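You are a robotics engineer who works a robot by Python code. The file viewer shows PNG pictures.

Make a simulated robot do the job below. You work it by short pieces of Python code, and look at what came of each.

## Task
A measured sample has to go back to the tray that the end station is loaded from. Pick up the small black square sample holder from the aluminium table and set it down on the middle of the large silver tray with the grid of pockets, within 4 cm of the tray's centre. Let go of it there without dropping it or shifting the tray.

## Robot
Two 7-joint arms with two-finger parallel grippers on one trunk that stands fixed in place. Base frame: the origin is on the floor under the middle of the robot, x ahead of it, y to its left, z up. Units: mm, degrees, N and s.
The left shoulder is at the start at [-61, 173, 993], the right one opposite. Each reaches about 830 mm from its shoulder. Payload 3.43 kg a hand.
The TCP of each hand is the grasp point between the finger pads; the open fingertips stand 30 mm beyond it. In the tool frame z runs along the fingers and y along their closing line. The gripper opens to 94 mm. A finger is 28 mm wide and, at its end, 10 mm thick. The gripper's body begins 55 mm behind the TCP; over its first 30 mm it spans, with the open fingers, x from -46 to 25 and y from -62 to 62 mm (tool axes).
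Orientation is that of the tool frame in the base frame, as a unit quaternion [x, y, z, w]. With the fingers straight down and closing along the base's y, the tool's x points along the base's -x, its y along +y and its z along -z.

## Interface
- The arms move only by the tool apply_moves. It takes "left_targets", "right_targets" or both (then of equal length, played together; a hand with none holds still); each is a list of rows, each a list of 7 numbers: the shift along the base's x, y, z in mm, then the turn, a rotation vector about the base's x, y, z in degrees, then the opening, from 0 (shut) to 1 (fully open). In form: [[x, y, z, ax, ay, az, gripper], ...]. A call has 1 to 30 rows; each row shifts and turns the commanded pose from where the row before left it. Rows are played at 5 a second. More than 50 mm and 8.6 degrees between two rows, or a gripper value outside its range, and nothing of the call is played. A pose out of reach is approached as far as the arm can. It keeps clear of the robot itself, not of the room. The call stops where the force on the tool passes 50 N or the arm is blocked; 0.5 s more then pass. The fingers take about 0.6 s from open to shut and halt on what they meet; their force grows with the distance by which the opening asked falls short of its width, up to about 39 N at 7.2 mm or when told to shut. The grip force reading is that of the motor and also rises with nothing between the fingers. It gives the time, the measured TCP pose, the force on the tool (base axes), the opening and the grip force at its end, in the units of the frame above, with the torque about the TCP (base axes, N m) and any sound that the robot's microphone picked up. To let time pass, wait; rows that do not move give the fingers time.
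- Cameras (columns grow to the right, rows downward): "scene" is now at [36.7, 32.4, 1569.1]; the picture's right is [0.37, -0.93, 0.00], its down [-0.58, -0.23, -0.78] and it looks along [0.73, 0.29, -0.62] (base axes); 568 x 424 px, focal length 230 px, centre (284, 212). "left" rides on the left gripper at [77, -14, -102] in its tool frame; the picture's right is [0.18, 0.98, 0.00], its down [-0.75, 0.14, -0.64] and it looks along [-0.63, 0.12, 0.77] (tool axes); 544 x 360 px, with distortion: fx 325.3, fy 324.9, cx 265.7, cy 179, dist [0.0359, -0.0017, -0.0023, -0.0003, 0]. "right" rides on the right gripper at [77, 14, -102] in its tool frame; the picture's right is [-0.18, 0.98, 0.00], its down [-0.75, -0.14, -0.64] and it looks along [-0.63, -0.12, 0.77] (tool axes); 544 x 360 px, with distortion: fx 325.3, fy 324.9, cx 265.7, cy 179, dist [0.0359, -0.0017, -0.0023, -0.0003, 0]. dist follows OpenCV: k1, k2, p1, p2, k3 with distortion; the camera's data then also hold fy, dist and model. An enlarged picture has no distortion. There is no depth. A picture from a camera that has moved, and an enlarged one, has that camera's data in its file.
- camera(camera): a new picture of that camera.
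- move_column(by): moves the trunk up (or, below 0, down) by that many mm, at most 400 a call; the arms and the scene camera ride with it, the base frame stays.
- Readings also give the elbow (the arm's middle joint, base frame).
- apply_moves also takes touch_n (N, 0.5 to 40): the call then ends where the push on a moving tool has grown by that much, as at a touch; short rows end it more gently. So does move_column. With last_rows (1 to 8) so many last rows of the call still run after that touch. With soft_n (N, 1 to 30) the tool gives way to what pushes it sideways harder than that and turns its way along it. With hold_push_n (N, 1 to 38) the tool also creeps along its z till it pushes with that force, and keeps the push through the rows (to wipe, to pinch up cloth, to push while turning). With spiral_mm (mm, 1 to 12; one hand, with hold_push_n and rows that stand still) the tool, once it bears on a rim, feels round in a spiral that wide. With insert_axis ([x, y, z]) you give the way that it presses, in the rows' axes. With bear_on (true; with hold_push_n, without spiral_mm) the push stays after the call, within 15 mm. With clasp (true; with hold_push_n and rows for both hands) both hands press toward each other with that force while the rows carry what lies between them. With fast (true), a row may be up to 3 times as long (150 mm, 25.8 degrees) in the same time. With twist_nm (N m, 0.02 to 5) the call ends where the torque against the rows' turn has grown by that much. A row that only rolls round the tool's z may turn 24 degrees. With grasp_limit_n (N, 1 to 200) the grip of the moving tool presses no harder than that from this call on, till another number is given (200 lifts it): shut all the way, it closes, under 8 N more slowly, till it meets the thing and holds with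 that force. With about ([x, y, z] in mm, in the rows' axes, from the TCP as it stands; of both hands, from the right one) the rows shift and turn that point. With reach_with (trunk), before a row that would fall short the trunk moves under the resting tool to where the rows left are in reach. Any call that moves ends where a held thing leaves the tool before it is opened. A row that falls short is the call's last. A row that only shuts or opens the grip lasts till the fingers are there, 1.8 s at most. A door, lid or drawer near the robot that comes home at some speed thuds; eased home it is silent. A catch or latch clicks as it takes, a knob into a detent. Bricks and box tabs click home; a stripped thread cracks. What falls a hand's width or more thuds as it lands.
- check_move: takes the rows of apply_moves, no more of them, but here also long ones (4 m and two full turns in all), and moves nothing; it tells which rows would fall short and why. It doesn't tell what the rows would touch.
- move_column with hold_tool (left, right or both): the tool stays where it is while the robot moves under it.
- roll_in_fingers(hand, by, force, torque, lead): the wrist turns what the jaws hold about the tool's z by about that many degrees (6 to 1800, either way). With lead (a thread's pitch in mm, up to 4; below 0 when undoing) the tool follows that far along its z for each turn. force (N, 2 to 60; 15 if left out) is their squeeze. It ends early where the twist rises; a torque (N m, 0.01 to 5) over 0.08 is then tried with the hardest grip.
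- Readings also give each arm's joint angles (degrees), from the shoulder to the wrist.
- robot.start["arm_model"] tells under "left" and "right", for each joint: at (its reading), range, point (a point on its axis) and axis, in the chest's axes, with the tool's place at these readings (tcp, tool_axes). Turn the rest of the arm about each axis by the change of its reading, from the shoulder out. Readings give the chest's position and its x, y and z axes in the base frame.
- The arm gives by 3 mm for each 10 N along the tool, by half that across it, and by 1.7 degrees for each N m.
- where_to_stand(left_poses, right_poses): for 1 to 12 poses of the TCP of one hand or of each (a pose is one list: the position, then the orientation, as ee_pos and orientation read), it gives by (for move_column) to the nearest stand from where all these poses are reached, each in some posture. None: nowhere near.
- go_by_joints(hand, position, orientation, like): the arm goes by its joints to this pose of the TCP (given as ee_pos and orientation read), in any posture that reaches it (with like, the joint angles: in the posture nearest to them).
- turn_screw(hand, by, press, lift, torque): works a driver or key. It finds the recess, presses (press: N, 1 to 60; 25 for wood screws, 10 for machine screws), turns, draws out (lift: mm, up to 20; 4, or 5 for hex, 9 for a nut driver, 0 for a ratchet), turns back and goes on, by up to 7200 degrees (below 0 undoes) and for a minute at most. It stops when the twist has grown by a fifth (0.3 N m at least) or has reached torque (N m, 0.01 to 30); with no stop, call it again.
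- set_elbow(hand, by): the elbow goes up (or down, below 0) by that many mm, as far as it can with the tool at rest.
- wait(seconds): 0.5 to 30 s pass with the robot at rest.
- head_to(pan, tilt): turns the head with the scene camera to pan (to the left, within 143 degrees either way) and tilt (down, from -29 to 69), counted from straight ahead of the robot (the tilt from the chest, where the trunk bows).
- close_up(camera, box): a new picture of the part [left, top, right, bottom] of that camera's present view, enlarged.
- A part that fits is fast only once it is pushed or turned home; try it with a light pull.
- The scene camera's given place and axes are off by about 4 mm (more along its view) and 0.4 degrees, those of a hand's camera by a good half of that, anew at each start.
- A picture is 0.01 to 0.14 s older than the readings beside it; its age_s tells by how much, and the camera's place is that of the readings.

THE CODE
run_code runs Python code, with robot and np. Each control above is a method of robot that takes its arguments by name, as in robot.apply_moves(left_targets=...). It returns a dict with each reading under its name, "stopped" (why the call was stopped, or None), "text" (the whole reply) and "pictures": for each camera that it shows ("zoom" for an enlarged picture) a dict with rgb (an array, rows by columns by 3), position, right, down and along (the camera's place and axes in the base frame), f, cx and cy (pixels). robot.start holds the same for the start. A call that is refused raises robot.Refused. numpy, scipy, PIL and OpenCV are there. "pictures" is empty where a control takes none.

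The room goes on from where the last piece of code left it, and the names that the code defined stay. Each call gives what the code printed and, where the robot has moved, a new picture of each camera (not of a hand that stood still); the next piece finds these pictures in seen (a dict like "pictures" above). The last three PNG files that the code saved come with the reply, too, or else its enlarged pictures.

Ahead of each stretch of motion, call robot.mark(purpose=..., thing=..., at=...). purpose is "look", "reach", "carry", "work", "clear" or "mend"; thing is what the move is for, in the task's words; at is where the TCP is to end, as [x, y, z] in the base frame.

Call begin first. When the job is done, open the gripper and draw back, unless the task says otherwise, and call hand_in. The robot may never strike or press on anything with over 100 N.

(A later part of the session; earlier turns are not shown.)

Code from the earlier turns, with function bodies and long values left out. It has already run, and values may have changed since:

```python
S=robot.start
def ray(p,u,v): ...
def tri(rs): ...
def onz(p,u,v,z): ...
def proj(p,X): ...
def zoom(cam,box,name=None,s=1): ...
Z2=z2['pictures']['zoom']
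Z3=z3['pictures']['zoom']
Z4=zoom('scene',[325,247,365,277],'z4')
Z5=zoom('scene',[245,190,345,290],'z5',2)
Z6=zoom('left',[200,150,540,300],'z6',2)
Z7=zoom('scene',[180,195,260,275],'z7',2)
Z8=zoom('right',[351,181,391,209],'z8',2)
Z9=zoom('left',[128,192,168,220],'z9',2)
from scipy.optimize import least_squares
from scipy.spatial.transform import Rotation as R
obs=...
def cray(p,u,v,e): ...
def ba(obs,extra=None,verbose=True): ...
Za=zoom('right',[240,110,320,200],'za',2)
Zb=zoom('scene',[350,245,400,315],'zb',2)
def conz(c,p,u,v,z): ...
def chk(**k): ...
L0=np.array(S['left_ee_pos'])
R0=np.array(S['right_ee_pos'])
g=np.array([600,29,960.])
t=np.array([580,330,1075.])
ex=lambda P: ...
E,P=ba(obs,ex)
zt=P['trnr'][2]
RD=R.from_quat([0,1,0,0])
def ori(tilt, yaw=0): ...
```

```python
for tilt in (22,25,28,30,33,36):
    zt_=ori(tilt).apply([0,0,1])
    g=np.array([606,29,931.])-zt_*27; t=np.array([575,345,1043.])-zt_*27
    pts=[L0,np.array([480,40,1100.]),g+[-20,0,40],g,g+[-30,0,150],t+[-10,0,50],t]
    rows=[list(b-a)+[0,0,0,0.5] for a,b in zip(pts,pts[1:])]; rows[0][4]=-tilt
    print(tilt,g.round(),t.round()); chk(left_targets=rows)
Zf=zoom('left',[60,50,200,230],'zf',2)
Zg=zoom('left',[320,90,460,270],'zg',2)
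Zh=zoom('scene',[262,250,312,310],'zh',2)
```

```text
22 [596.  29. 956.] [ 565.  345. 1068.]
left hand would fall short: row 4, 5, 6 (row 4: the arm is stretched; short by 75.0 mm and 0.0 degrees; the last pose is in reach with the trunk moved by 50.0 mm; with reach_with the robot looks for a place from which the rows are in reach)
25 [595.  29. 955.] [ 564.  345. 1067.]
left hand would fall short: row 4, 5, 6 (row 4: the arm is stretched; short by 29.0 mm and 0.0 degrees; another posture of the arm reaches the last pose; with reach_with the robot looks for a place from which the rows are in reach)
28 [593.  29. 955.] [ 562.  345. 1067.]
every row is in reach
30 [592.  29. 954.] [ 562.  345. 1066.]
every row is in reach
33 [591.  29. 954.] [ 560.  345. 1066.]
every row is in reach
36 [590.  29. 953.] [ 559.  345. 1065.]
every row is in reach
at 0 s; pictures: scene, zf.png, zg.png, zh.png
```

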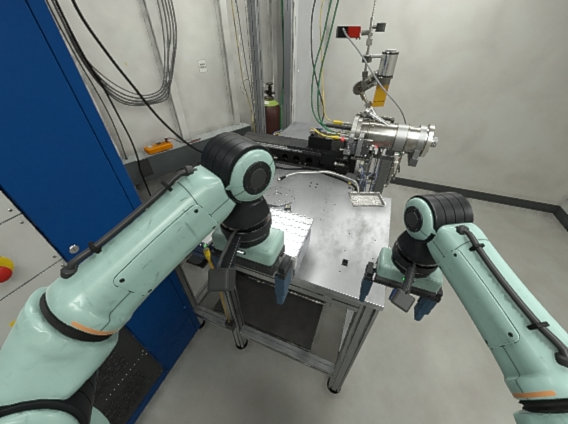

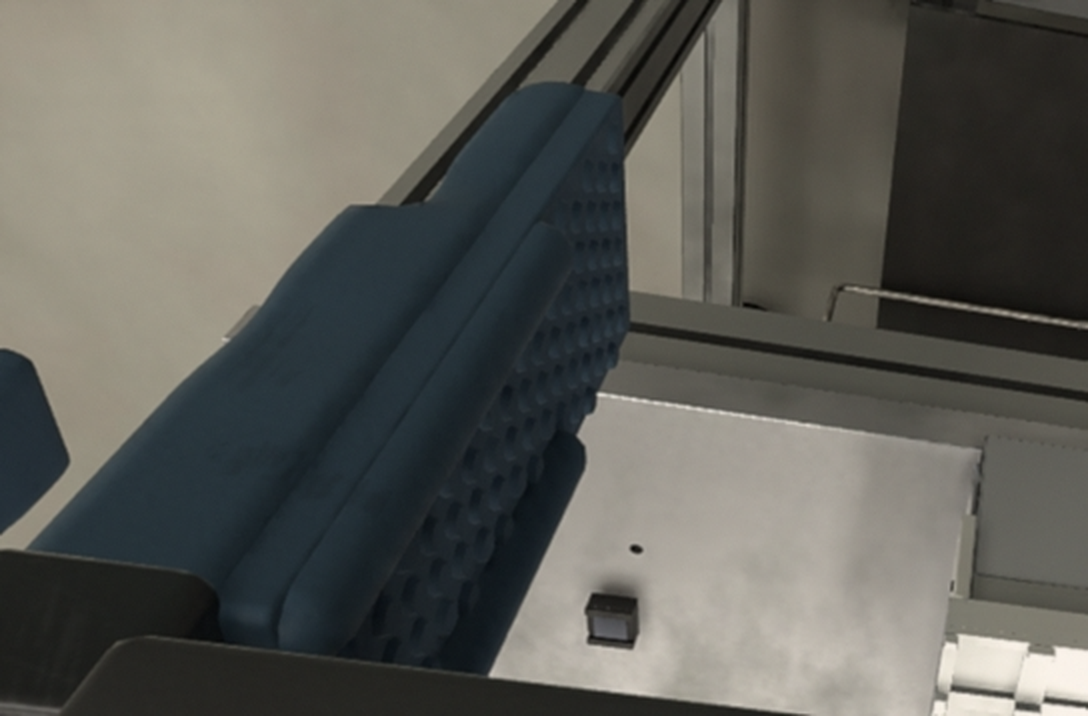

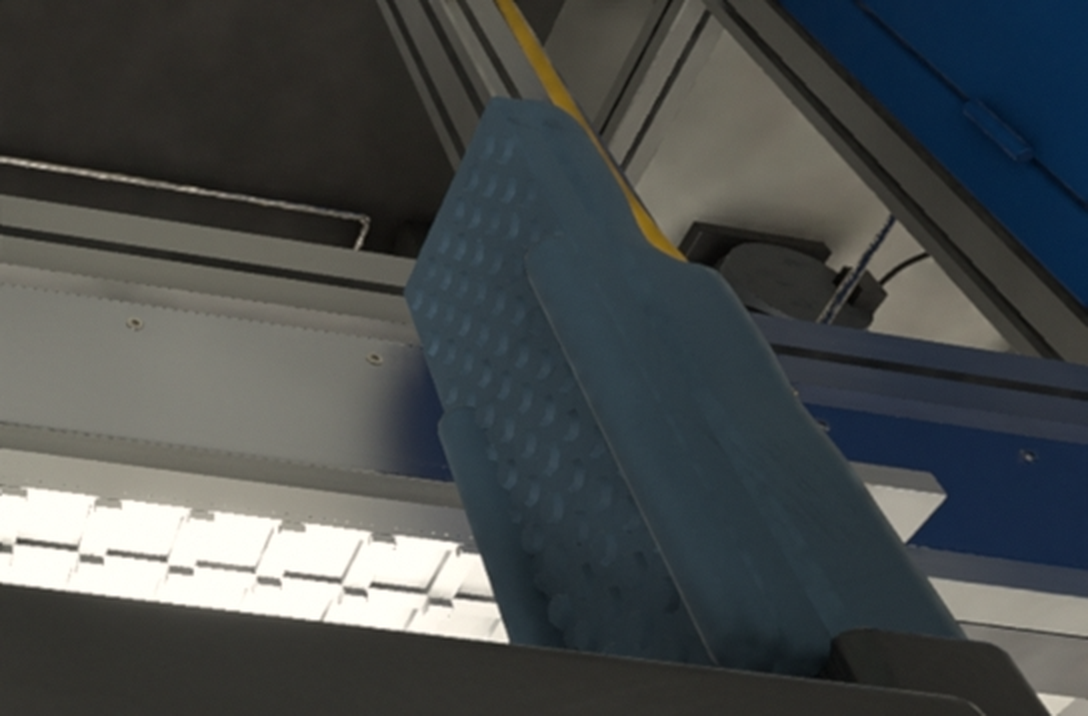

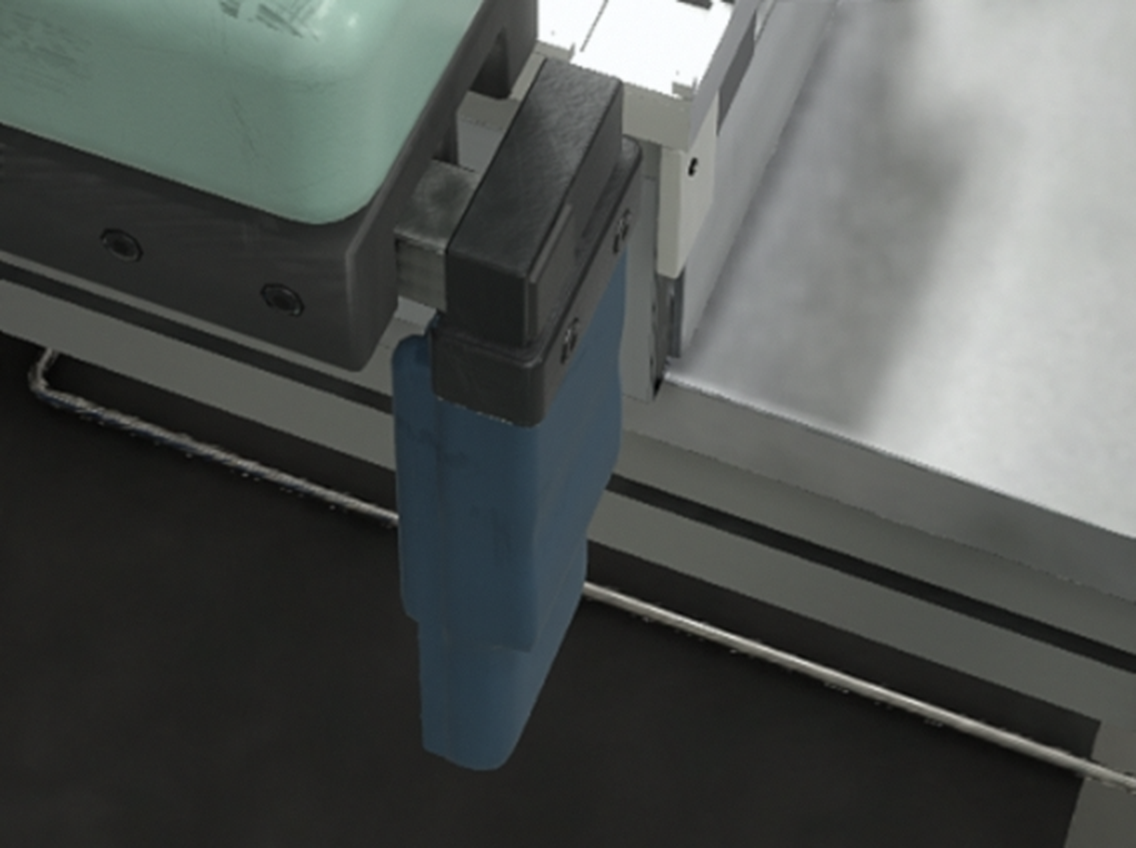

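```python
AM=S['arm_model']
def fk(side,q,st):
    m=AM[side]; C=np.array(st['chest axes']).T; c=np.array(st['chest position'])
    Rr=np.eye(3); tt=np.zeros(3); pts=[]
    for i in range(7):
        p=np.array(m['point'][i]); a=np.array(m['axis'][i]); pts.append(Rr@p+tt)
        Ri=R.from_rotvec(a/np.linalg.norm(a)*np.radians(q[i]-m['at'][i])).as_matrix()
        tt=tt+Rr@(p-Ri@p); Rr=Rr@Ri
    return (C@np.array(pts).T).T+c, C@(Rr@np.array(m['tcp'])+tt)+c, C@Rr@np.array(m['tool_axes']).T
def ik(q0,p,Ro,st):
    rg=np.array(AM['left']['range'])
    def f(q):
        _,t,M=fk('left',q,st); return np.r_[t-p,5*np.degrees((R.from_matrix(M)*Ro.inv()).as_rotvec()),0.05*(q-q0)]
    s=least_squares(f,np.clip(q0,rg[:,0]+.01,rg[:,1]-.01),bounds=(rg[:,0],rg[:,1])); return s.x,np.linalg.norm(s.fun[:6])
def bez(Pc,t):
    Pc=[np.array(p,float) for p in Pc]
    while len(Pc)>1: Pc=[a*(1-t)+b*t for a,b in zip(Pc,Pc[1:])]
    return Pc[0]
def path(Pc,n):
    ts=np.linspace(0,1,400); X=np.array([bez(Pc,t) for t in ts]); s=np.r_[0,np.cumsum(np.linalg.norm(np.diff(X,axis=0),axis=1))]; s/=s[-1]
    u=np.linspace(0,1,n+1); u=0.25*u+0.75*(3*u*u-2*u**3)
    return np.array([[np.interp(a,s,X[:,k]) for k in range(3)] for a in u]),u
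def dbox(p,lo,hi): return np.linalg.norm(np.maximum(0,np.maximum(np.array(lo)-p,p-np.array(hi))),axis=-1)
RB=[([331,-134,1212],[402,-10,1290]),([338,-145,1127],[385,0,1240]),([315,-115,1290],[397,-29,1400])]
TB=[([470,165,900],[680,520,1045])]
def grid(lo,hi): return np.array(np.meshgrid(*[np.linspace(a,b,6) for a,b in zip(lo,hi)])).reshape(3,-1).T
def clear(X,tilts,ws,q,st):
    for p,tl,w in zip(X,tilts,ws):
        q,e=ik(q,p,ori(tl),st); J,_,_=fk('left',q,st)
        G=np.vstack([grid([-14,-w/2-20,-55],[14,w/2+20,30]),grid([-46,-62,-120],[25,62,-55]),grid([55,-40,-135],[110,12,-85])]); G=ori(tl).apply(G)+p
        F=np.array([J[4]+(J[5]-J[4])*a for a in np.linspace(0,1,20)])
        print(p.round(),round(tl,1),'err',round(e,1),'j4,j6',q[[3,5]].round(),'hand-R',round(min(dbox(G,*b).min() for b in RB)),'arm-R',round(min(dbox(F,*b).min() for b in RB)-45),'hand-tray',round(dbox(G,*TB[0]).min()),'arm-tray',round(dbox(F,*TB[0]).min()-45))
    return q
TILT=30
pre=np.array([570,29,1003.])
X,u=path([L0,[400,170,1185],[520,75,1075],pre],15)
tl=TILT*np.clip(u/0.75,0,1); op=1-0.5*np.clip(u/0.6,0,1)
q1=clear(X,tl,op*94,np.array(S['left_joint angles']),S)
rows1=[[*map(float,X[i+1]-X[i]),0,float(tl[i]-tl[i+1]),0,float(op[i+1])] for i in range(len(X)-1)]
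print(np.round(rows1,1)); chk(left_targets=rows1)
Zi=zoom('scene',[280,212,314,238],'zi',2)
Zj=zoom('left',[225,200,295,246],'zj',2)
```

```text
[ 245.  169. 1241.] 0.0 err 0.0 j4,j6 [ 71. 113.] hand-R 124 arm-R 170 hand-tray 269 arm-tray 415
[ 256.  169. 1237.] 1.0 err 0.0 j4,j6 [ 70. 112.] hand-R 121 arm-R 167 hand-tray 258 arm-tray 408
[ 273.  168. 1230.] 2.8 err 0.0 j4,j6 [ 70. 109.] hand-R 115 arm-R 162 hand-tray 239 arm-tray 396
[ 297.  166. 1220.] 5.1 err 0.0 j4,j6 [ 70. 106.] hand-R 107 arm-R 155 hand-tray 215 arm-tray 380
[ 324.  161. 1207.] 7.9 err 0.0 j4,j6 [ 70. 102.] hand-R 102 arm-R 147 hand-tray 186 arm-tray 359
[ 354.  154. 1191.] 11.1 err 0.0 j4,j6 [70. 96.] hand-R 92 arm-R 138 hand-tray 153 arm-tray 335
[ 385.  144. 1172.] 14.6 err 0.0 j4,j6 [71. 91.] hand-R 82 arm-R 128 hand-tray 120 arm-tray 308
[ 416.  132. 1151.] 18.2 err 0.0 j4,j6 [71. 85.] hand-R 70 arm-R 107 hand-tray 88 arm-tray 280
[ 446.  117. 1129.] 21.8 err 0.0 j4,j6 [72. 79.] hand-R 55 arm-R 86 hand-tray 57 arm-tray 251
[ 474.  101. 1106.] 25.4 err 0.0 j4,j6 [72. 73.] hand-R 42 arm-R 66 hand-tray 34 arm-tray 223
[ 499.   85. 1083.] 28.9 err 0.0 j4,j6 [73. 68.] hand-R 41 arm-R 45 hand-tray 37 arm-tray 197
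[ 521.   70. 1062.] 30.0 err 0.0 j4,j6 [70. 66.] hand-R 30 arm-R 32 hand-tray 52 arm-tray 177
[ 539.   55. 1042.] 30.0 err 0.0 j4,j6 [66. 66.] hand-R 22 arm-R 29 hand-tray 57 arm-tray 160
[ 554.   43. 1025.] 30.0 err 0.0 j4,j6 [62. 65.] hand-R 39 arm-R 28 hand-tray 61 arm-tray 147
[ 564.   34. 1011.] 30.0 err 0.0 j4,j6 [59. 65.] hand-R 55 arm-R 29 hand-tray 69 arm-tray 137
[ 570.   29. 1003.] 30.0 err 0.0 j4,j6 [57. 65.] hand-R 65 arm-R 28 hand-tray 74 arm-tray 131
[[ 10.7  -0.1  -4.    0.   -1.    0.    1. ]
 [ 17.6  -0.8  -7.1   0.   -1.7   0.    0.9]
 [ 23.2  -2.3 -10.2   0.   -2.3   0.    0.9]
 [ 27.3  -4.5 -13.3   0.   -2.8   0.    0.8]
 [ 29.9  -7.2 -16.2   0.   -3.2   0.    0.8]
 [ 31.1 -10.  -18.8   0.   -3.4   0.    0.7]
 [ 31.  -12.5 -20.8   0.   -3.6   0.    0.6]
 [ 29.9 -14.5 -22.2   0.   -3.7   0.    0.5]
 [ 27.9 -15.8 -22.9   0.   -3.6   0.    0.5]
 [ 25.3 -16.2 -22.7   0.   -3.4   0.    0.5]
 [ 22.1 -15.7 -21.8   0.   -1.1   0.    0.5]
 [ 18.4 -14.3 -19.9   0.    0.    0.    0.5]
 [ 14.4 -12.  -17.1   0.    0.    0.    0.5]
 [ 10.2  -9.  -13.3   0.    0.    0.    0.5]
 [  5.9  -5.4  -8.2   0.    0.    0.    0.5]]
every row is in reach
at 0 s; pictures: scene, zi.png, zj.png
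```

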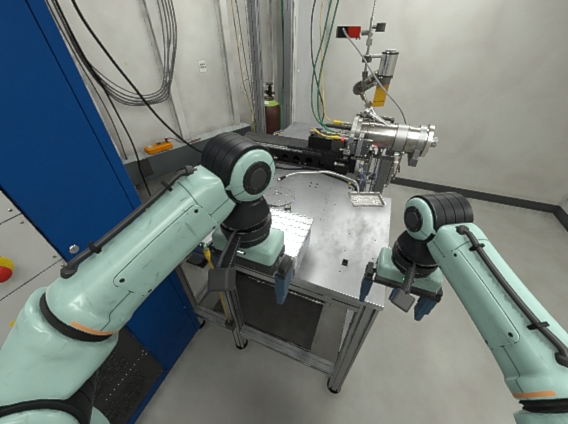

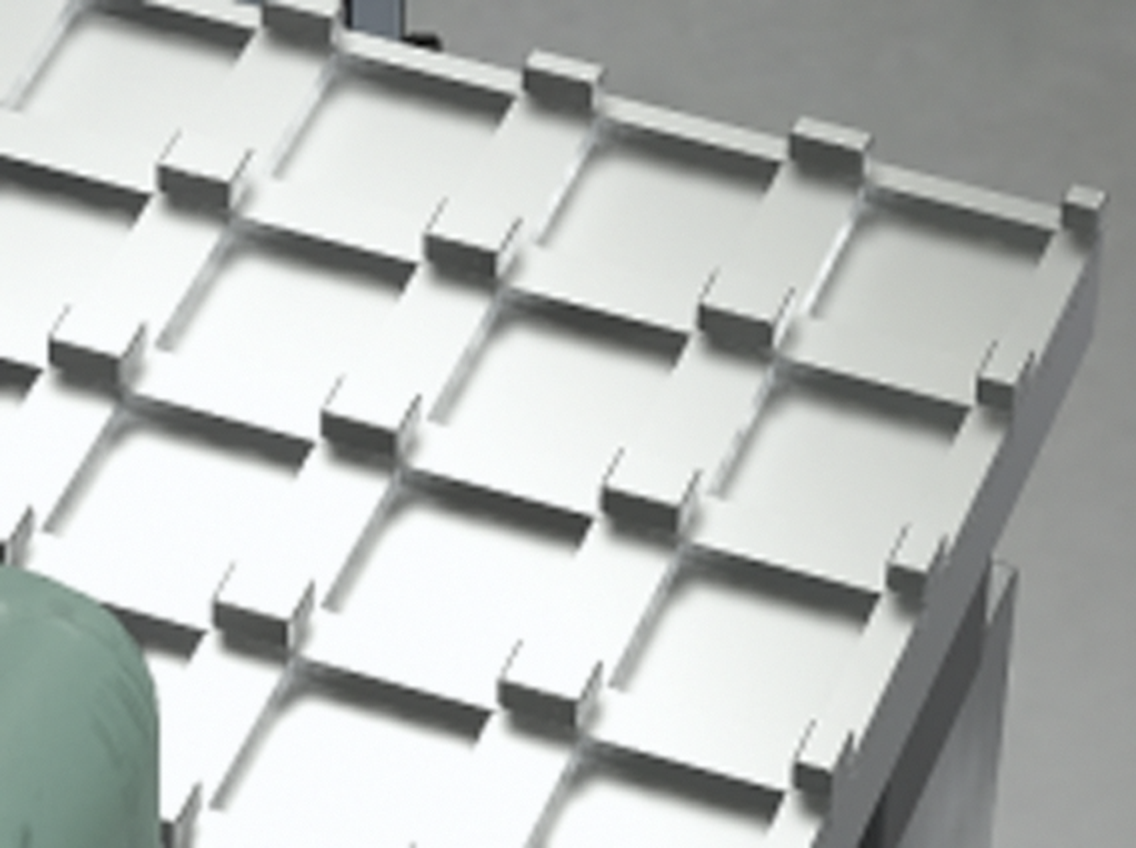

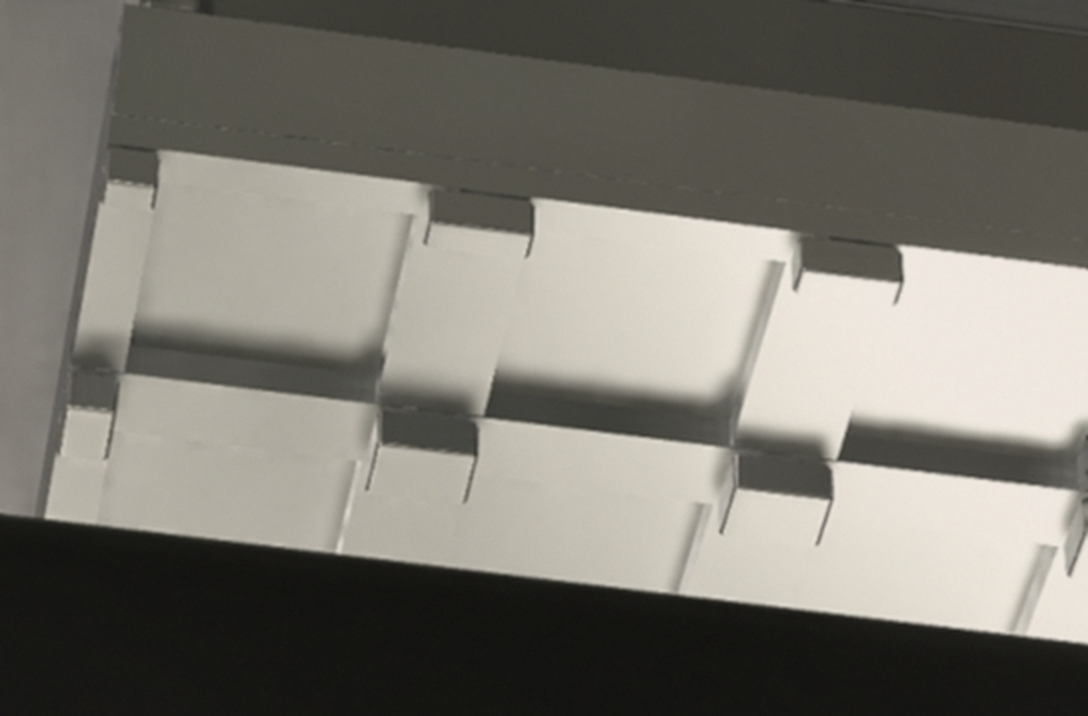

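```python
robot.mark(purpose='reach',thing='small black square sample holder',at=[598,29,961])
r1=robot.apply_moves(left_targets=rows1); print(r1['text'])
cmd=pre.copy()
```

```text
clock: 3.8
left_ee_pos: [570.6, 28.3, 1002.8]
left_orientation: [-0.002, 0.966, 0.0, 0.257]
left_wrist_force: [1.1, 0.3, 0.0]
left_moment: [-0.01, -0.04, 0.0]
left_gripper_width: 46.9
left_grip_force: 0.0
left_joint angles: [-8.9, 46.4, 34.2, 56.2, -64.6, 65.4, 41.6]
left_elbow: [215.5, 184.8, 1162.2]
right_ee_pos: [355.8, -72.0, 1157.5]
right_orientation: [0.0, 1.0, -0.001, 0.0]
right_wrist_force: [0.3, 0.4, 0.1]
right_moment: [-0.06, -0.01, 0.0]
right_gripper_width: 94.0
right_grip_force: 0.0
right_joint angles: [-30.9, 19.6, 4.9, 62.8, -23.4, 101.3, 30.1]
right_elbow: [101.7, -202.2, 1271.0]
left joints allow a turn about the tool's z of: [210.0, -140.0]
trunk travel left (down, up): [-271.0, 65.0]
chest position: [-90.6, 0.5, 997.3]
chest axes: [[0.9886, 0.0, -0.1503], [0.0, 1.0, 0.0], [0.1503, 0.0, 0.9886]]
head pan, tilt: [21.9, 38.5]
at 4 s; pictures: scene, left
```

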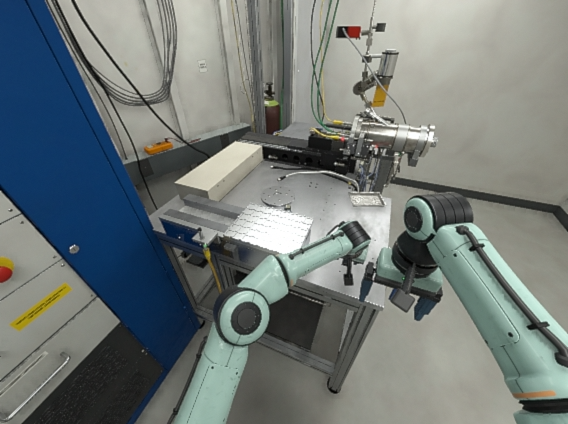

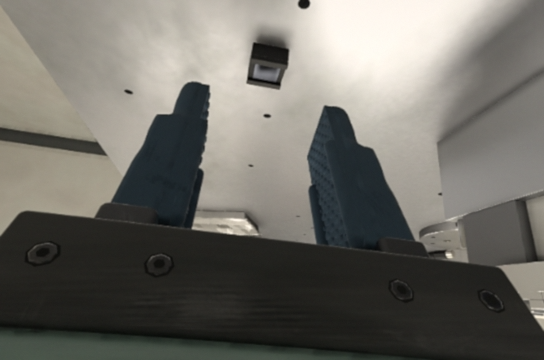

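```python
L1=seen['left'];S1=seen['scene']
Y1=zoom('left',[220,32,316,96],'y1',2)
Y2=zoom('scene',[218,194,318,269],'y2',2)
Y3=zoom('left',[110,0,380,178],'y3',2)
print({a:b for a,b in Y1.items() if a!='rgb'})
```

```text
{'position': array([ 453.4,   13.5, 1051.4]), 'right': array([-0.1628,  0.9824, -0.0919]), 'down': array([0.3347, 0.1426, 0.9315]), 'along': array([ 0.9282,  0.1209, -0.352 ]), 'f': 1851.5, 'cx': 258.8, 'cy': 829.0, 'age_s': 0.02}
at 4 s; pictures: y1.png, y2.png, y3.png
```

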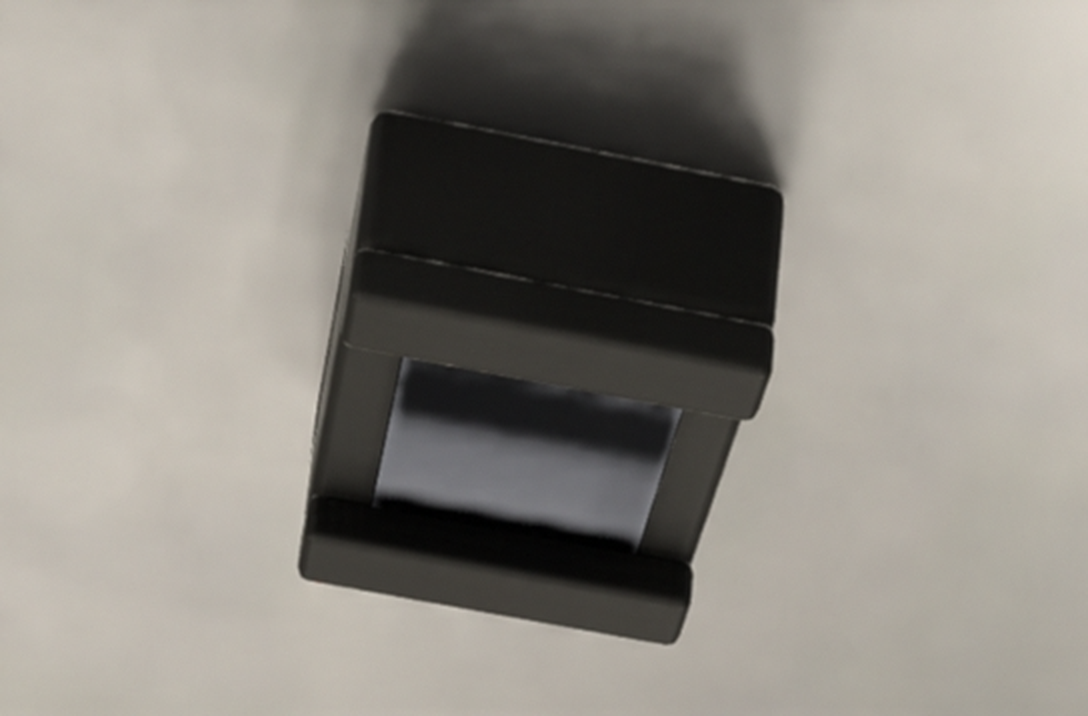

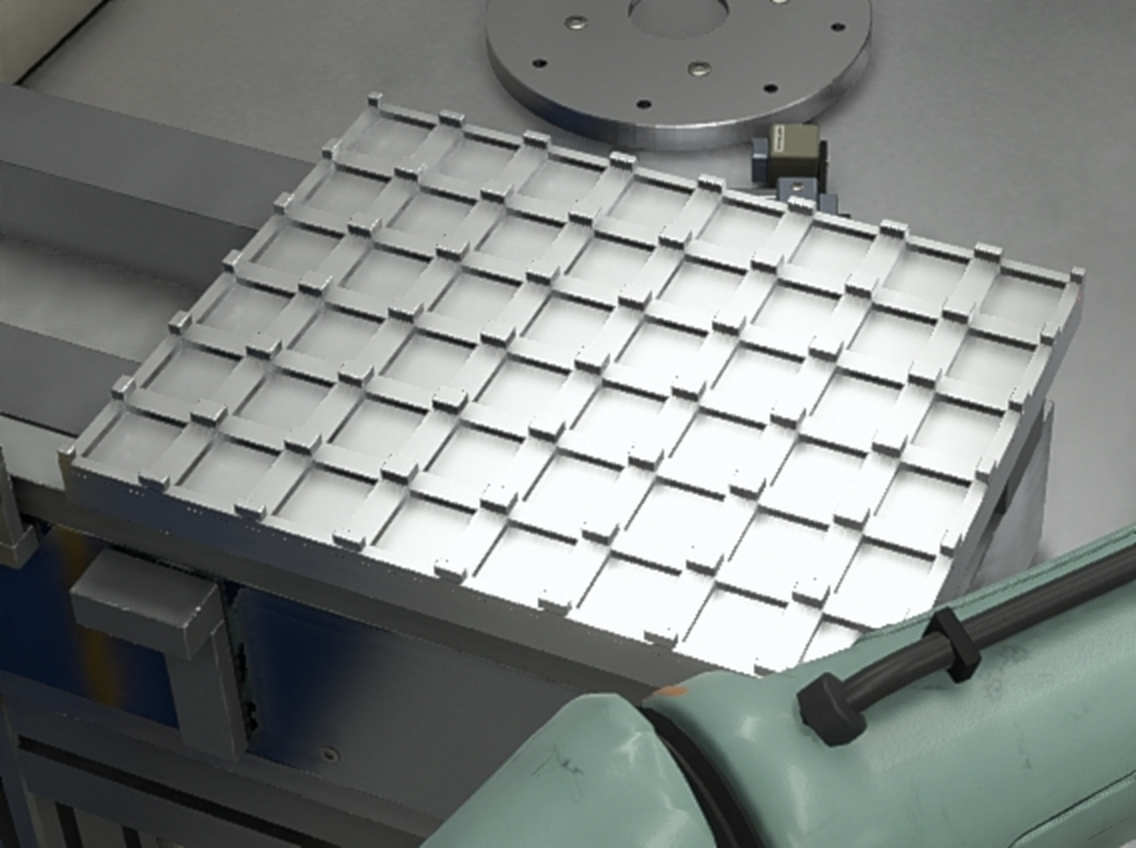

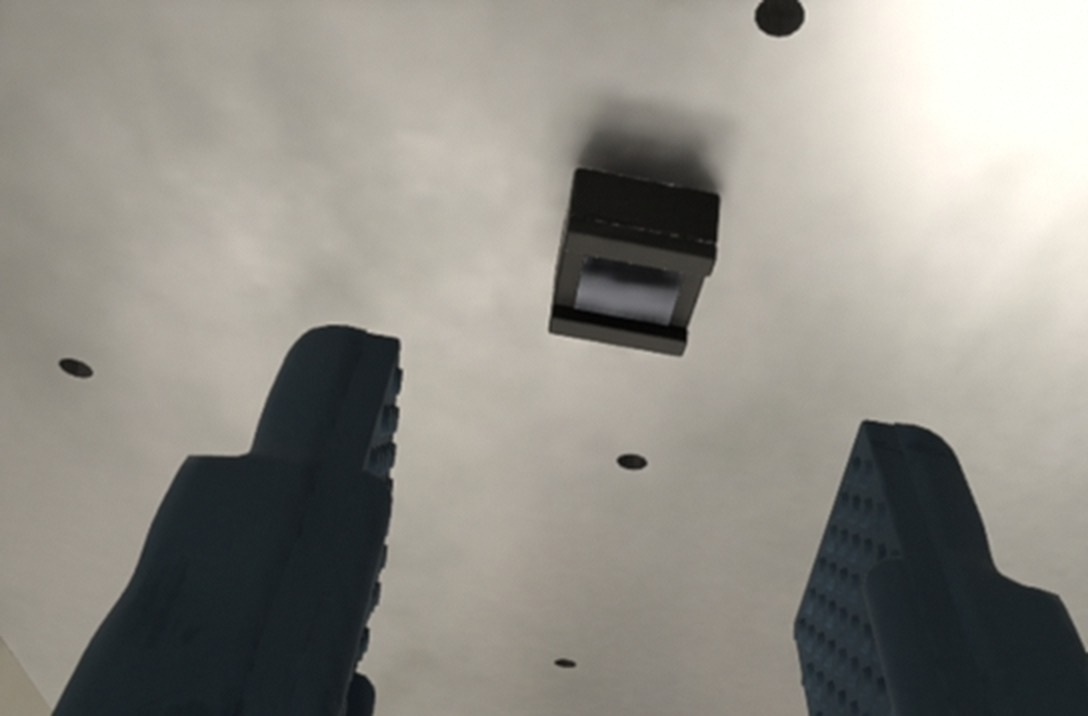

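```python
add={'tnr':(349,291),'tnl':(771,370),'tfr':(298,577),'tfl':(677,646),'bnr':(375,109),'bnl':(785,186)}
for k,(a,b) in add.items(): obs[k].append(('l',Y1,a/2,b/2))
obs['h1']=obs['h1'][:2]+[('l',Y3,780/2,16.5/2)]
obs['h2']=obs['h2'][:1]+[('l',Y3,632/2,462/2)]
obs['h3']=[('s',Zb,541/2,166/2),('l',Y3,76/2,368/2)]
obs['h4']=[('s',Z5,1030/2,370/2),('l',Y3,565/2,663/2)]
obs.pop('trnr')
# post (row1, col1) and (row1,col2): near top edge centres
obs['p11']=[('l',Zj,428/2,450/2),('s',Y2,806/2,595/2)]
obs['p12']=[('l',Zj,783/2,494/2),('s',Y2,700/2,563/2)]
obs['p02']=[('l',Zj,851/2,276/2),('s',Y2,659/2,635/2)]
ex=lambda P:[(P[a][2]-P['h1'][2])/0.5 for a in ('h2','h3','h4','tc','bnr','bnl')]+[(P[a][2]-P['p11'][2])/0.3 for a in ('p12','p02')]
E,P=ba(obs,ex)
zt=P['p11'][2]
for n,uv in dict(fl=(375,96),fr=(1078,271),nl=(68,453),c=(592,355),c1=(689,383),c2=(548,424),c3=(646,453)).items(): print(n,conz('s',Y2,uv[0]/2,uv[1]/2,zt))
# heights in Zj: vertical edge at same x
def onx(c,p,u,v,x):
    o,d=cray(p,u,v,E[c]); return (o+d*(x-o[0])/d[0]).round(1)
x0=P['p11'][0]
for n,uv in dict(post_top=(428,450),post_bot=(430,415),rib_top=(600,431),rib_bot=(603,405),pl=(379,445),pr=(477,456),a=(485,417),b=(728,447),c=(838,460)).items(): print(n,onx('l',Zj,uv[0]/2,uv[1]/2,x0))
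# fingertips in tool frame
def tool(r,X): return R.from_quat(r['left_orientation']).inv().apply(np.array(X)-r['left_ee_pos'])
def ontooly(r,p,u,v,y,e):
    o,d=cray(p,u,v,e); o2=tool(r,o); d2=tool(r,o+d)-o2; return (o2+d2*(y-o2[1])/d2[1]).round(1)
def ontoolz(r,p,u,v,z,e):
    o,d=cray(p,u,v,e); o2=tool(r,o); d2=tool(r,o+d)-o2; return (o2+d2*(z-o2[2])/d2[2]).round(1)
for e in (np.zeros(6),E['l']):
    print([ontoolz(r1,Y3,a/2,b/2,30,e) for a,b in((400,338),(863,420),(794,632))])
    print([ontoolz(S,p,a/2,b/2,30,e) for p,a,b in((Zf,620,94),(Zf,630,330),(Zg,492,97),(Zg,405,295))])
```

```text
cost 13.125080493204061
s [ 0.6  -2.39  3.73  0.06 -0.1  -0.16]
l [ 0.49 -0.28  5.84  0.3   0.37  0.12]
r [-1.02 -0.53  0.01  0.02 -0.13  0.1 ]
tnr [599.6  19.9 927.3] [2.2 1.2 2.1]
tnl [598.9  40.1 927.7] [2.1 1.3 2. ]
tfr [621.1  20.  927.9] [2.3 1.2 2. ]
tfl [620.9  40.2 928. ] [2.1 1.3 1.9]
bnr [600.2  20.  916. ] [1.8 1.2 1.7]
bnl [599.9  40.  916. ] [1.8 1.3 1.6]
h1 [570.5  40.1 915.9] [1.6 1.3 1.6]
h2 [671.2  40.2 915.9] [2.2 1.3 1.6]
tc [ 490.5 -110.2  915.9] [1.6 1.3 1.7]
h3 [671.3 -60.4 915.9] [2.2 1.3 1.6]
h4 [771.9  40.3 915.8] [2.7 1.4 1.6]
p11 [ 499.5  201.8 1044.9] [4.  1.6 4.1]
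p12 [ 499.6  233.2 1044.9] [4.1 1.8 4.1]
p02 [ 471.4  233.1 1045. ] [3.8 1.8 4.1]
fl [ 659.2  421.1 1044.9]
fr [ 659.9  172.1 1044.9]
nl [ 471.   419.3 1044.9]
c [ 566.6  296.8 1044.9]
c1 [ 566.1  264.8 1044.9]
c2 [ 534.3  296.1 1044.9]
c3 [ 533.9  264.6 1044.9]
post_top [ 499.5  201.8 1044.9]
post_bot [ 499.5  201.9 1040.8]
rib_top [ 499.5  217.  1040.3]
rib_bot [ 499.5  217.2 1037.2]
pl [ 499.5  197.6 1045. ]
pr [ 499.5  206.1 1044.9]
a [ 499.5  206.8 1040.3]
b [ 499.5  228.4 1040.3]
c [ 499.5  238.2 1040.2]
[array([ 16.6, -26.9,  30. ]), array([16.4, 23.2, 30. ]), array([-12.5,  23.3,  30. ])]
[array([ 15. , -51.7,  30. ]), array([-14. , -51.7,  30. ]), array([14.6, 47.4, 30. ]), array([-14. ,  47.7,  30. ])]
[array([ 16.4, -24.5,  30. ]), array([16.2, 23.7, 30. ]), array([-11.5,  23.9,  30. ])]
[array([ 14.7, -48.3,  30. ]), array([-13. , -48.2,  30. ]), array([14.4, 47.1, 30. ]), array([-13. ,  47.4,  30. ])]
at 4 s; pictures: none, as the robot has not moved
```

```python
c=robot.camera(camera='left'); print(c['text']); print(c.keys())
def camtool(r,p):
    Ri=R.from_quat(r['left_orientation']).inv()
    return tool(r,p['position']).round(2),[Ri.apply(p[k]).round(4) for k in('right','down','along')]
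print(camtool(S,S['pictures']['left'])); print(camtool(r1,r1['pictures']['left'])); print(camtool(r1,Y3)); print(camtool(r1,L1))
print({a:b for a,b in c['pictures']['left'].items() if a!='rgb'})
Y4=zoom('left',[160,70,250,130],'y4',2)
Y5=zoom('left',[285,98,385,164],'y5',2)
Y6=zoom('left',[400,130,544,330],'y6',2)
```

```text
taken
dict_keys(['stopped', 'text', 'taken', 'pictures'])
(array([  76.4,  -14.8, -101.1]), [array([ 1.842e-01,  9.829e-01, -4.000e-04]), array([-0.7529,  0.1408, -0.6429]), array([-0.6319,  0.1186,  0.766 ])])
Traceback (most recent call last):
  File "code12", line 6, in <module>
    print(camtool(S,S['pictures']['left'])); print(camtool(r1,r1['pictures']['left'])); print(camtool(r1,Y3)); print(camtool(r1,L1))
                                                              ~~~~~~~~~~~~~~^^^^^^^^
KeyError: 'left'
at 4 s; pictures: none, as the robot has not moved
```

```python
print(camtool(r1,Y3)); print(camtool(r1,L1))
print({a:b for a,b in c['pictures']['left'].items() if a!='rgb'})
CT,CA=camtool(S,S['pictures']['left']); CA=np.array(CA).T
def pose_from_cam(p):
    M=np.array([p['right'],p['down'],p['along']]).T; Rt=R.from_matrix(M@CA.T)
    return {'left_ee_pos':p['position']-Rt.apply(CT),'left_orientation':Rt.as_quat()}
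print(pose_from_cam(Y3),pose_from_cam(L1))
Y4=zoom('left',[160,70,250,130],'y4',2)
Y5=zoom('left',[285,98,385,164],'y5',2)
Y6=zoom('left',[400,130,544,330],'y6',2)
```

```text
(array([  77.61,  -14.4 , -100.43]), [array([ 1.831e-01,  9.831e-01, -1.000e-04]), array([-0.7539,  0.1403, -0.6419]), array([-0.631 ,  0.1177,  0.7668])])
(array([  77.61,  -14.4 , -100.43]), [array([ 1.831e-01,  9.831e-01, -1.000e-04]), array([-0.7539,  0.1403, -0.6419]), array([-0.631 ,  0.1177,  0.7668])])
{'position': array([ 453.4,   13.5, 1051.4]), 'right': array([-0.1628,  0.9824, -0.0919]), 'down': array([0.3347, 0.1426, 0.9315]), 'along': array([ 0.9282,  0.1209, -0.352 ]), 'f': 325.3, 'cx': 265.7, 'cy': 179.0, 'fy': 324.9, 'dist': array([ 0.0359, -0.0017, -0.0023, -0.0003,  0.    ]), 'model': 'radial', 'age_s': 0.02}
{'left_ee_pos': array([ 569.83408645,   28.57463214, 1001.46935832]), 'left_orientation': array([-1.44859516e-03,  9.66545458e-01, -9.19951082e-05,  2.56491267e-01])} {'left_ee_pos': array([ 569.83408645,   28.57463214, 1001.46935832]), 'left_orientation': array([-1.44859516e-03,  9.66545458e-01, -9.19951082e-05,  2.56491267e-01])}
at 4 s; pictures: y4.png, y5.png, y6.png
```

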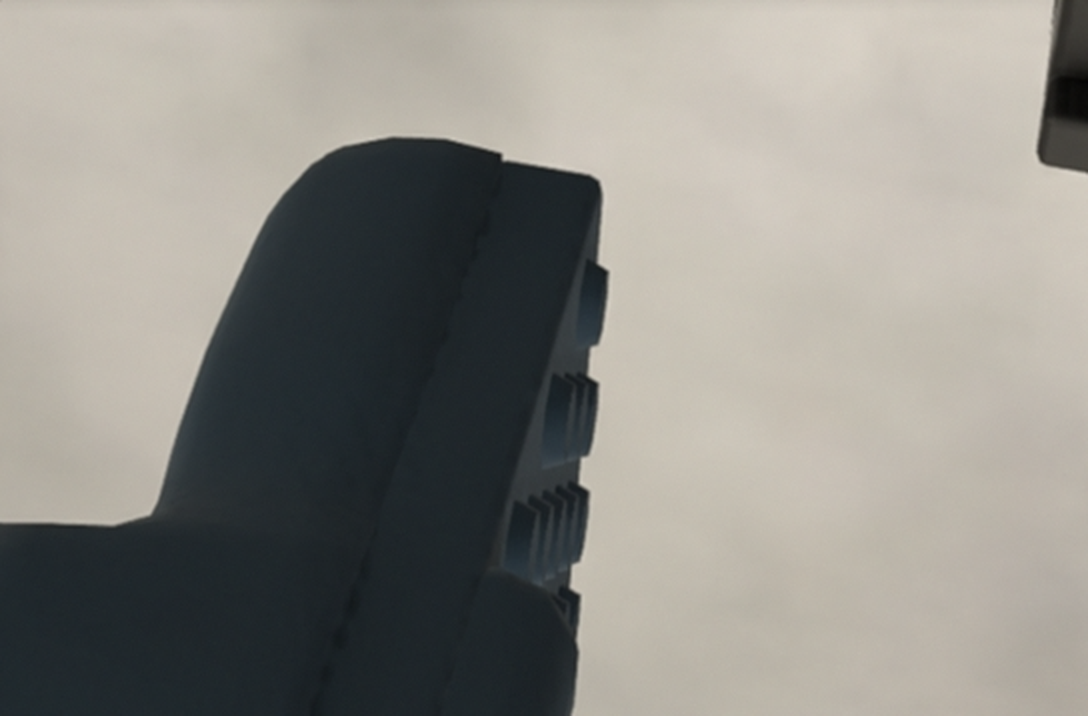

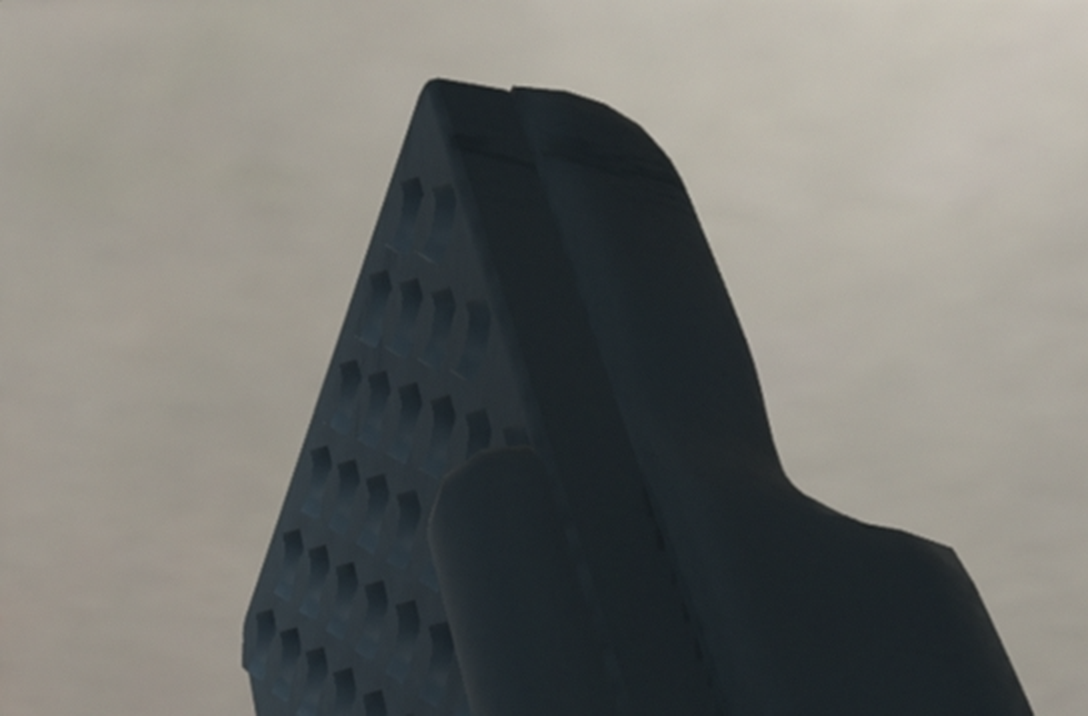

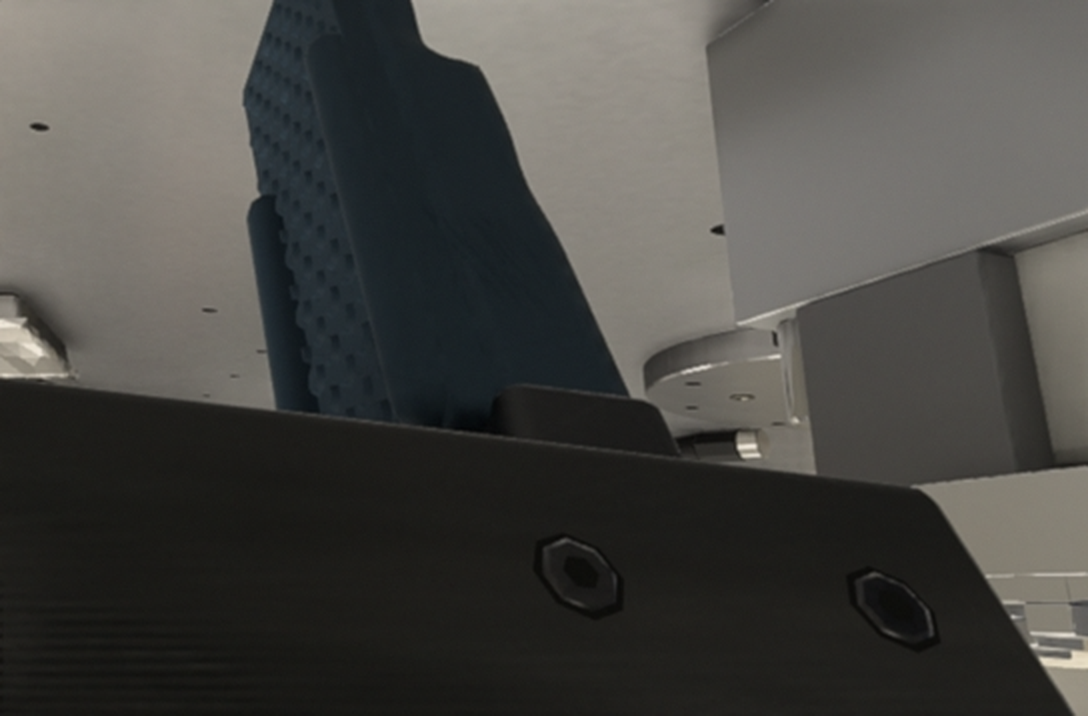

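```python
CT=np.array([77,-14.4,-101.4]); CA=R.from_matrix(np.array([[.1836,.983,0],[-.7534,.1405,-.6424],[-.6315,.1181,.7664]]).T).as_matrix()
def astool(p):
    q=dict(p); q['position']=CT; q['right'],q['down'],q['along']=CA.T; return q
fing=[(Zf,621,93,14,-1,93.9),(Zf,630,330,-14,-1,93.9),(Zg,491,96,14,1,93.9),(Zg,405,295,-14,1,93.9),(Y4,601,176,14,-1,47),(Y5,428,76,14,1,47),(Y5,243,628,-14,1,47)]
def key(c,p): return (c,)+tuple(np.round(p['position'],1))
def ba2(obs,extra=None):
    names=list(obs); X0=np.concatenate([tri([ray(p,u,v) for c,p,u,v in obs[n]])[0] if len(obs[n])>1 else onz(*obs[n][0][1:],1040) for n in names])
    views=sorted({key(c,p) for n in names for c,p,u,v in obs[n]}); nv=len(views); o0=19+6*nv
    sig={'s':np.array([2.5,2.5,5,.3,.3,.3]),'l':np.array([1.5,1.5,3,.2,.2,.2]),'r':np.array([1.5,1.5,3,.2,.2,.2])}
    def un(x): return {c:x[6*i:6*i+6] for i,c in enumerate('slr')},x[18],{k:x[19+6*i:25+6*i] for i,k in enumerate(views)},{n:x[o0+3*i:o0+3+3*i] for i,n in enumerate(names)}
    def f(x):
        E,b,V,P=un(x); r=[E[c]/sig[c] for c in 'slr']+[[(b-.6)/.5]]+[V[k]/[.5,.5,.5,.07,.07,.07] for k in views]
        for n in names:
            for c,p,u,v in obs[n]:
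                o,d=cray(p,u,v,E[c]+V[key(c,p)]); r.append(np.cross(P[n]-o,d)/(0.5 if c=='s' else 0.3))
        for p,u,v,xx,sg,w in fing:
            o,d=cray(astool(p),u/2,v/2,E['l']); r.append(np.cross(np.array([xx,sg*(w/2+b),30])-o,d)/0.5)
        if extra: r.append(np.array(extra(P)))
        return np.concatenate(r)
    s=least_squares(f,np.r_[np.zeros(o0),X0]); E,b,V,P=un(s.x)
    Cs=un(np.sqrt(np.diag(np.linalg.inv(s.jac.T@s.jac))))[3]
    print('cost',round(s.cost,1),'b',round(b,2))
    for c in E: print(c,E[c].round(2))
    for n in P: print(n,P[n].round(1),Cs[n].round(1))
    return E,V,P
E,V,P=ba2(obs,ex)
ex2=lambda P: ex(P)+[(np.linalg.norm(P[a]-P[b])-100)/.2 for a,b in(('h1','h2'),('h2','h3'),('h2','h4'))]
E,V,P=ba2(obs,ex2)
```

```text
cost 11.4 b 0.84
s [ 0.57 -2.68  4.63  0.13 -0.05 -0.17]
l [0.74 0.42 6.18 0.12 0.27 0.08]
r [-0.55  0.09 -0.34 -0.07 -0.11  0.17]
tnr [600.3  20.  929.1] [1.8 0.6 1.6]
tnl [599.9  40.2 929.3] [1.7 0.6 1.5]
tfr [621.7  20.  929.7] [1.9 0.6 1.6]
tfl [621.5  40.2 929.8] [1.8 0.6 1.5]
bnr [600.4  20.1 918.1] [1.6 0.6 1.5]
bnl [600.2  40.1 918.1] [1.6 0.6 1.5]
h1 [570.9  40.2 918. ] [1.4 0.6 1.4]
h2 [671.5  40.2 918. ] [2.1 0.7 1.5]
tc [ 491.  -109.8  918. ] [1.3 0.9 1.5]
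h3 [671.5 -60.2 918. ] [2.1 0.9 1.4]
h4 [772.2  40.2 917.9] [2.7 0.9 1.4]
p11 [ 501.7  202.  1044.5] [6.8 1.2 6.2]
p12 [ 501.8  233.5 1044.5] [6.8 1.7 6.2]
p02 [ 473.7  233.4 1044.6] [6.3 1.7 6.2]
cost 11.7 b 0.88
s [ 0.8  -2.99  6.17  0.08 -0.05 -0.16]
l [0.78 0.49 6.03 0.13 0.25 0.08]
r [-0.44  0.04 -0.03 -0.07 -0.11  0.16]
tnr [599.5  20.  929.7] [1.4 0.6 1.3]
tnl [599.2  40.1 929.8] [1.4 0.6 1.2]
tfr [620.9  20.  930.3] [1.5 0.6 1.3]
tfl [620.8  40.2 930.3] [1.4 0.6 1.2]
bnr [599.7  20.1 918.7] [1.2 0.6 1.1]
bnl [599.5  40.  918.7] [1.2 0.6 1.1]
h1 [570.3  40.1 918.7] [1.1 0.6 1. ]
h2 [670.3  40.1 918.7] [1.1 0.7 1. ]
tc [ 490.6 -109.4  918.6] [1.2 0.8 1.1]
h3 [670.5 -59.9 918.6] [1.3 0.7 1. ]
h4 [770.3  40.1 918.6] [1.1 0.8 1. ]
p11 [ 502.1  201.9 1044.2] [6.8 1.2 6.2]
p12 [ 502.2  233.4 1044.2] [6.8 1.7 6.2]
p02 [ 474.   233.3 1044.2] [6.3 1.7 6.2]
at 4 s; pictures: none, as the robot has not moved
```

```python
def mkrows(X,op,rot=None):
    n=len(X)-1; op=np.broadcast_to(op,n)
    return [[*map(float,X[i+1]-X[i]),*(map(float,rot[i]) if rot is not None else (0,0,0)),float(op[i])] for i in range(n)]
g=np.array([604.5,30.3,956.2])
X2,_=path([pre,[590,30.3,982],g],6); rows2=mkrows(X2,0.5)
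over=np.array([546,281,1103.])
X3,_=path([g,[595,35,1040],[540,120,1160],[540,281,1150],over],18); rows3=mkrows(X3,0.5)
chk(left_targets=rows2+rows3+[[0,0,-30,0,0,0,.5]])
q=clear(np.vstack([X2,X3]),[30]*30,[25]*30,np.array(r1['left_joint angles']),r1)
```

```text
every row is in reach
[ 570.   29. 1003.] 30 err 0.0 j4,j6 [57. 65.] hand-R 65 arm-R 28 hand-tray 74 arm-tray 131
[574.  29. 999.] 30 err 0.0 j4,j6 [56. 65.] hand-R 70 arm-R 30 hand-tray 74 arm-tray 127
[581.  30. 991.] 30 err 0.0 j4,j6 [54. 65.] hand-R 81 arm-R 34 hand-tray 73 arm-tray 119
[589.  30. 981.] 30 err 0.0 j4,j6 [51. 64.] hand-R 94 arm-R 37 hand-tray 73 arm-tray 109
[596.  30. 970.] 30 err 0.0 j4,j6 [49. 64.] hand-R 107 arm-R 41 hand-tray 73 arm-tray 100
[602.  30. 961.] 30 err 0.0 j4,j6 [47. 63.] hand-R 117 arm-R 43 hand-tray 73 arm-tray 92
[604.  30. 956.] 30 err 0.0 j4,j6 [46. 63.] hand-R 123 arm-R 44 hand-tray 73 arm-tray 88
[604.  30. 956.] 30 err 0.0 j4,j6 [46. 63.] hand-R 123 arm-R 44 hand-tray 73 arm-tray 88
[604.  31. 964.] 30 err 0.0 j4,j6 [46. 64.] hand-R 116 arm-R 43 hand-tray 72 arm-tray 93
[602.  33. 975.] 30 err 0.0 j4,j6 [45. 65.] hand-R 105 arm-R 44 hand-tray 70 arm-tray 99
[599.  37. 990.] 30 err 0.0 j4,j6 [45. 66.] hand-R 91 arm-R 45 hand-tray 66 arm-tray 108
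[ 594.   43. 1008.] 30 err 0.0 j4,j6 [45. 68.] hand-R 74 arm-R 48 hand-tray 60 arm-tray 119
[ 589.   53. 1027.] 30 err 0.0 j4,j6 [45. 69.] hand-R 58 arm-R 52 hand-tray 53 arm-tray 131
[ 583.   65. 1046.] 30 err 0.0 j4,j6 [46. 71.] hand-R 47 arm-R 59 hand-tray 52 arm-tray 144
[ 577.   81. 1065.] 30 err 0.0 j4,j6 [46. 72.] hand-R 50 arm-R 69 hand-tray 51 arm-tray 157
[ 570.  100. 1083.] 30 err 0.0 j4,j6 [47. 74.] hand-R 64 arm-R 83 hand-tray 33 arm-tray 170
[ 564.  122. 1099.] 30 err 0.0 j4,j6 [47. 75.] hand-R 83 arm-R 99 hand-tray 24 arm-tray 183
[ 558.  145. 1112.] 30 err 0.0 j4,j6 [47. 76.] hand-R 106 arm-R 119 hand-tray 34 arm-tray 195
[ 553.  170. 1122.] 30 err 0.0 j4,j6 [47. 76.] hand-R 130 arm-R 141 hand-tray 44 arm-tray 206
[ 549.  194. 1129.] 30 err 0.0 j4,j6 [47. 77.] hand-R 154 arm-R 165 hand-tray 51 arm-tray 213
[ 546.  218. 1131.] 30 err 0.0 j4,j6 [47. 76.] hand-R 175 arm-R 187 hand-tray 54 arm-tray 216
[ 544.  240. 1131.] 30 err 0.0 j4,j6 [47. 76.] hand-R 194 arm-R 209 hand-tray 53 arm-tray 216
[ 544.  258. 1127.] 30 err 0.0 j4,j6 [47. 75.] hand-R 211 arm-R 226 hand-tray 49 arm-tray 213
[ 544.  272. 1119.] 30 err 0.0 j4,j6 [48. 74.] hand-R 224 arm-R 237 hand-tray 41 arm-tray 206
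[ 545.  280. 1110.] 30 err 0.0 j4,j6 [49. 72.] hand-R 231 arm-R 243 hand-tray 32 arm-tray 198
[ 546.  281. 1103.] 30 err 0.0 j4,j6 [51. 71.] hand-R 233 arm-R 244 hand-tray 25 arm-tray 191
at 4 s; pictures: scene
```

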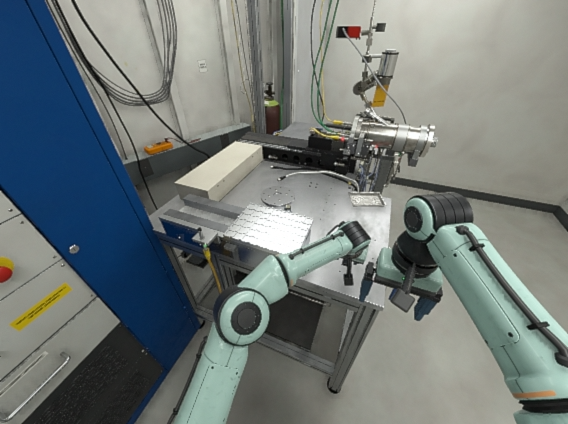

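```python
robot.mark(purpose='reach',thing='small black square sample holder',at=[float(a) for a in g])
r2=robot.apply_moves(left_targets=rows2); print(r2['text']); cmd=g.copy()
X1=zoom('left',[190,50,350,156],'x1',2)
X1s=zoom('scene',[325,242,375,280],'x1s',2)
X1r=zoom('right',[335,165,405,215],'x1r',2)
print(pose_from_cam(X1))
```

```text
clock: 5.4
left_ee_pos: [603.2, 29.8, 956.2]
left_orientation: [-0.002, 0.966, 0.0, 0.257]
left_wrist_force: [-0.2, -0.6, -0.1]
left_moment: [0.0, -0.01, 0.04]
left_gripper_width: 46.9
left_grip_force: 0.0
left_joint angles: [-9.5, 55.2, 32.4, 45.9, -65.1, 63.0, 36.9]
left_elbow: [234.1, 165.3, 1122.9]
right_ee_pos: [355.8, -72.0, 1157.5]
right_orientation: [0.0, 1.0, -0.001, 0.0]
right_wrist_force: [1.4, 0.1, -0.1]
right_moment: [0.02, 0.0, 0.0]
right_gripper_width: 94.0
right_grip_force: 0.0
right_joint angles: [-30.9, 19.6, 4.9, 62.8, -23.4, 101.3, 30.1]
right_elbow: [101.7, -202.2, 1271.0]
left joints allow a turn about the tool's z of: [210.0, -140.0]
trunk travel left (down, up): [-271.0, 65.0]
chest position: [-90.7, 0.5, 997.3]
chest axes: [[0.9887, 0.0, -0.1502], [0.0, 1.0, 0.0], [0.1502, 0.0, 0.9887]]
head pan, tilt: [21.9, 38.5]
{'left_ee_pos': array([604.63461614,  30.179098  , 955.91338975]), 'left_orientation': array([-1.13461833e-03,  9.66753117e-01, -3.10335532e-04,  2.55708872e-01])}
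at 5 s; pictures: scene, left, x1.png, x1s.png, x1r.png
```

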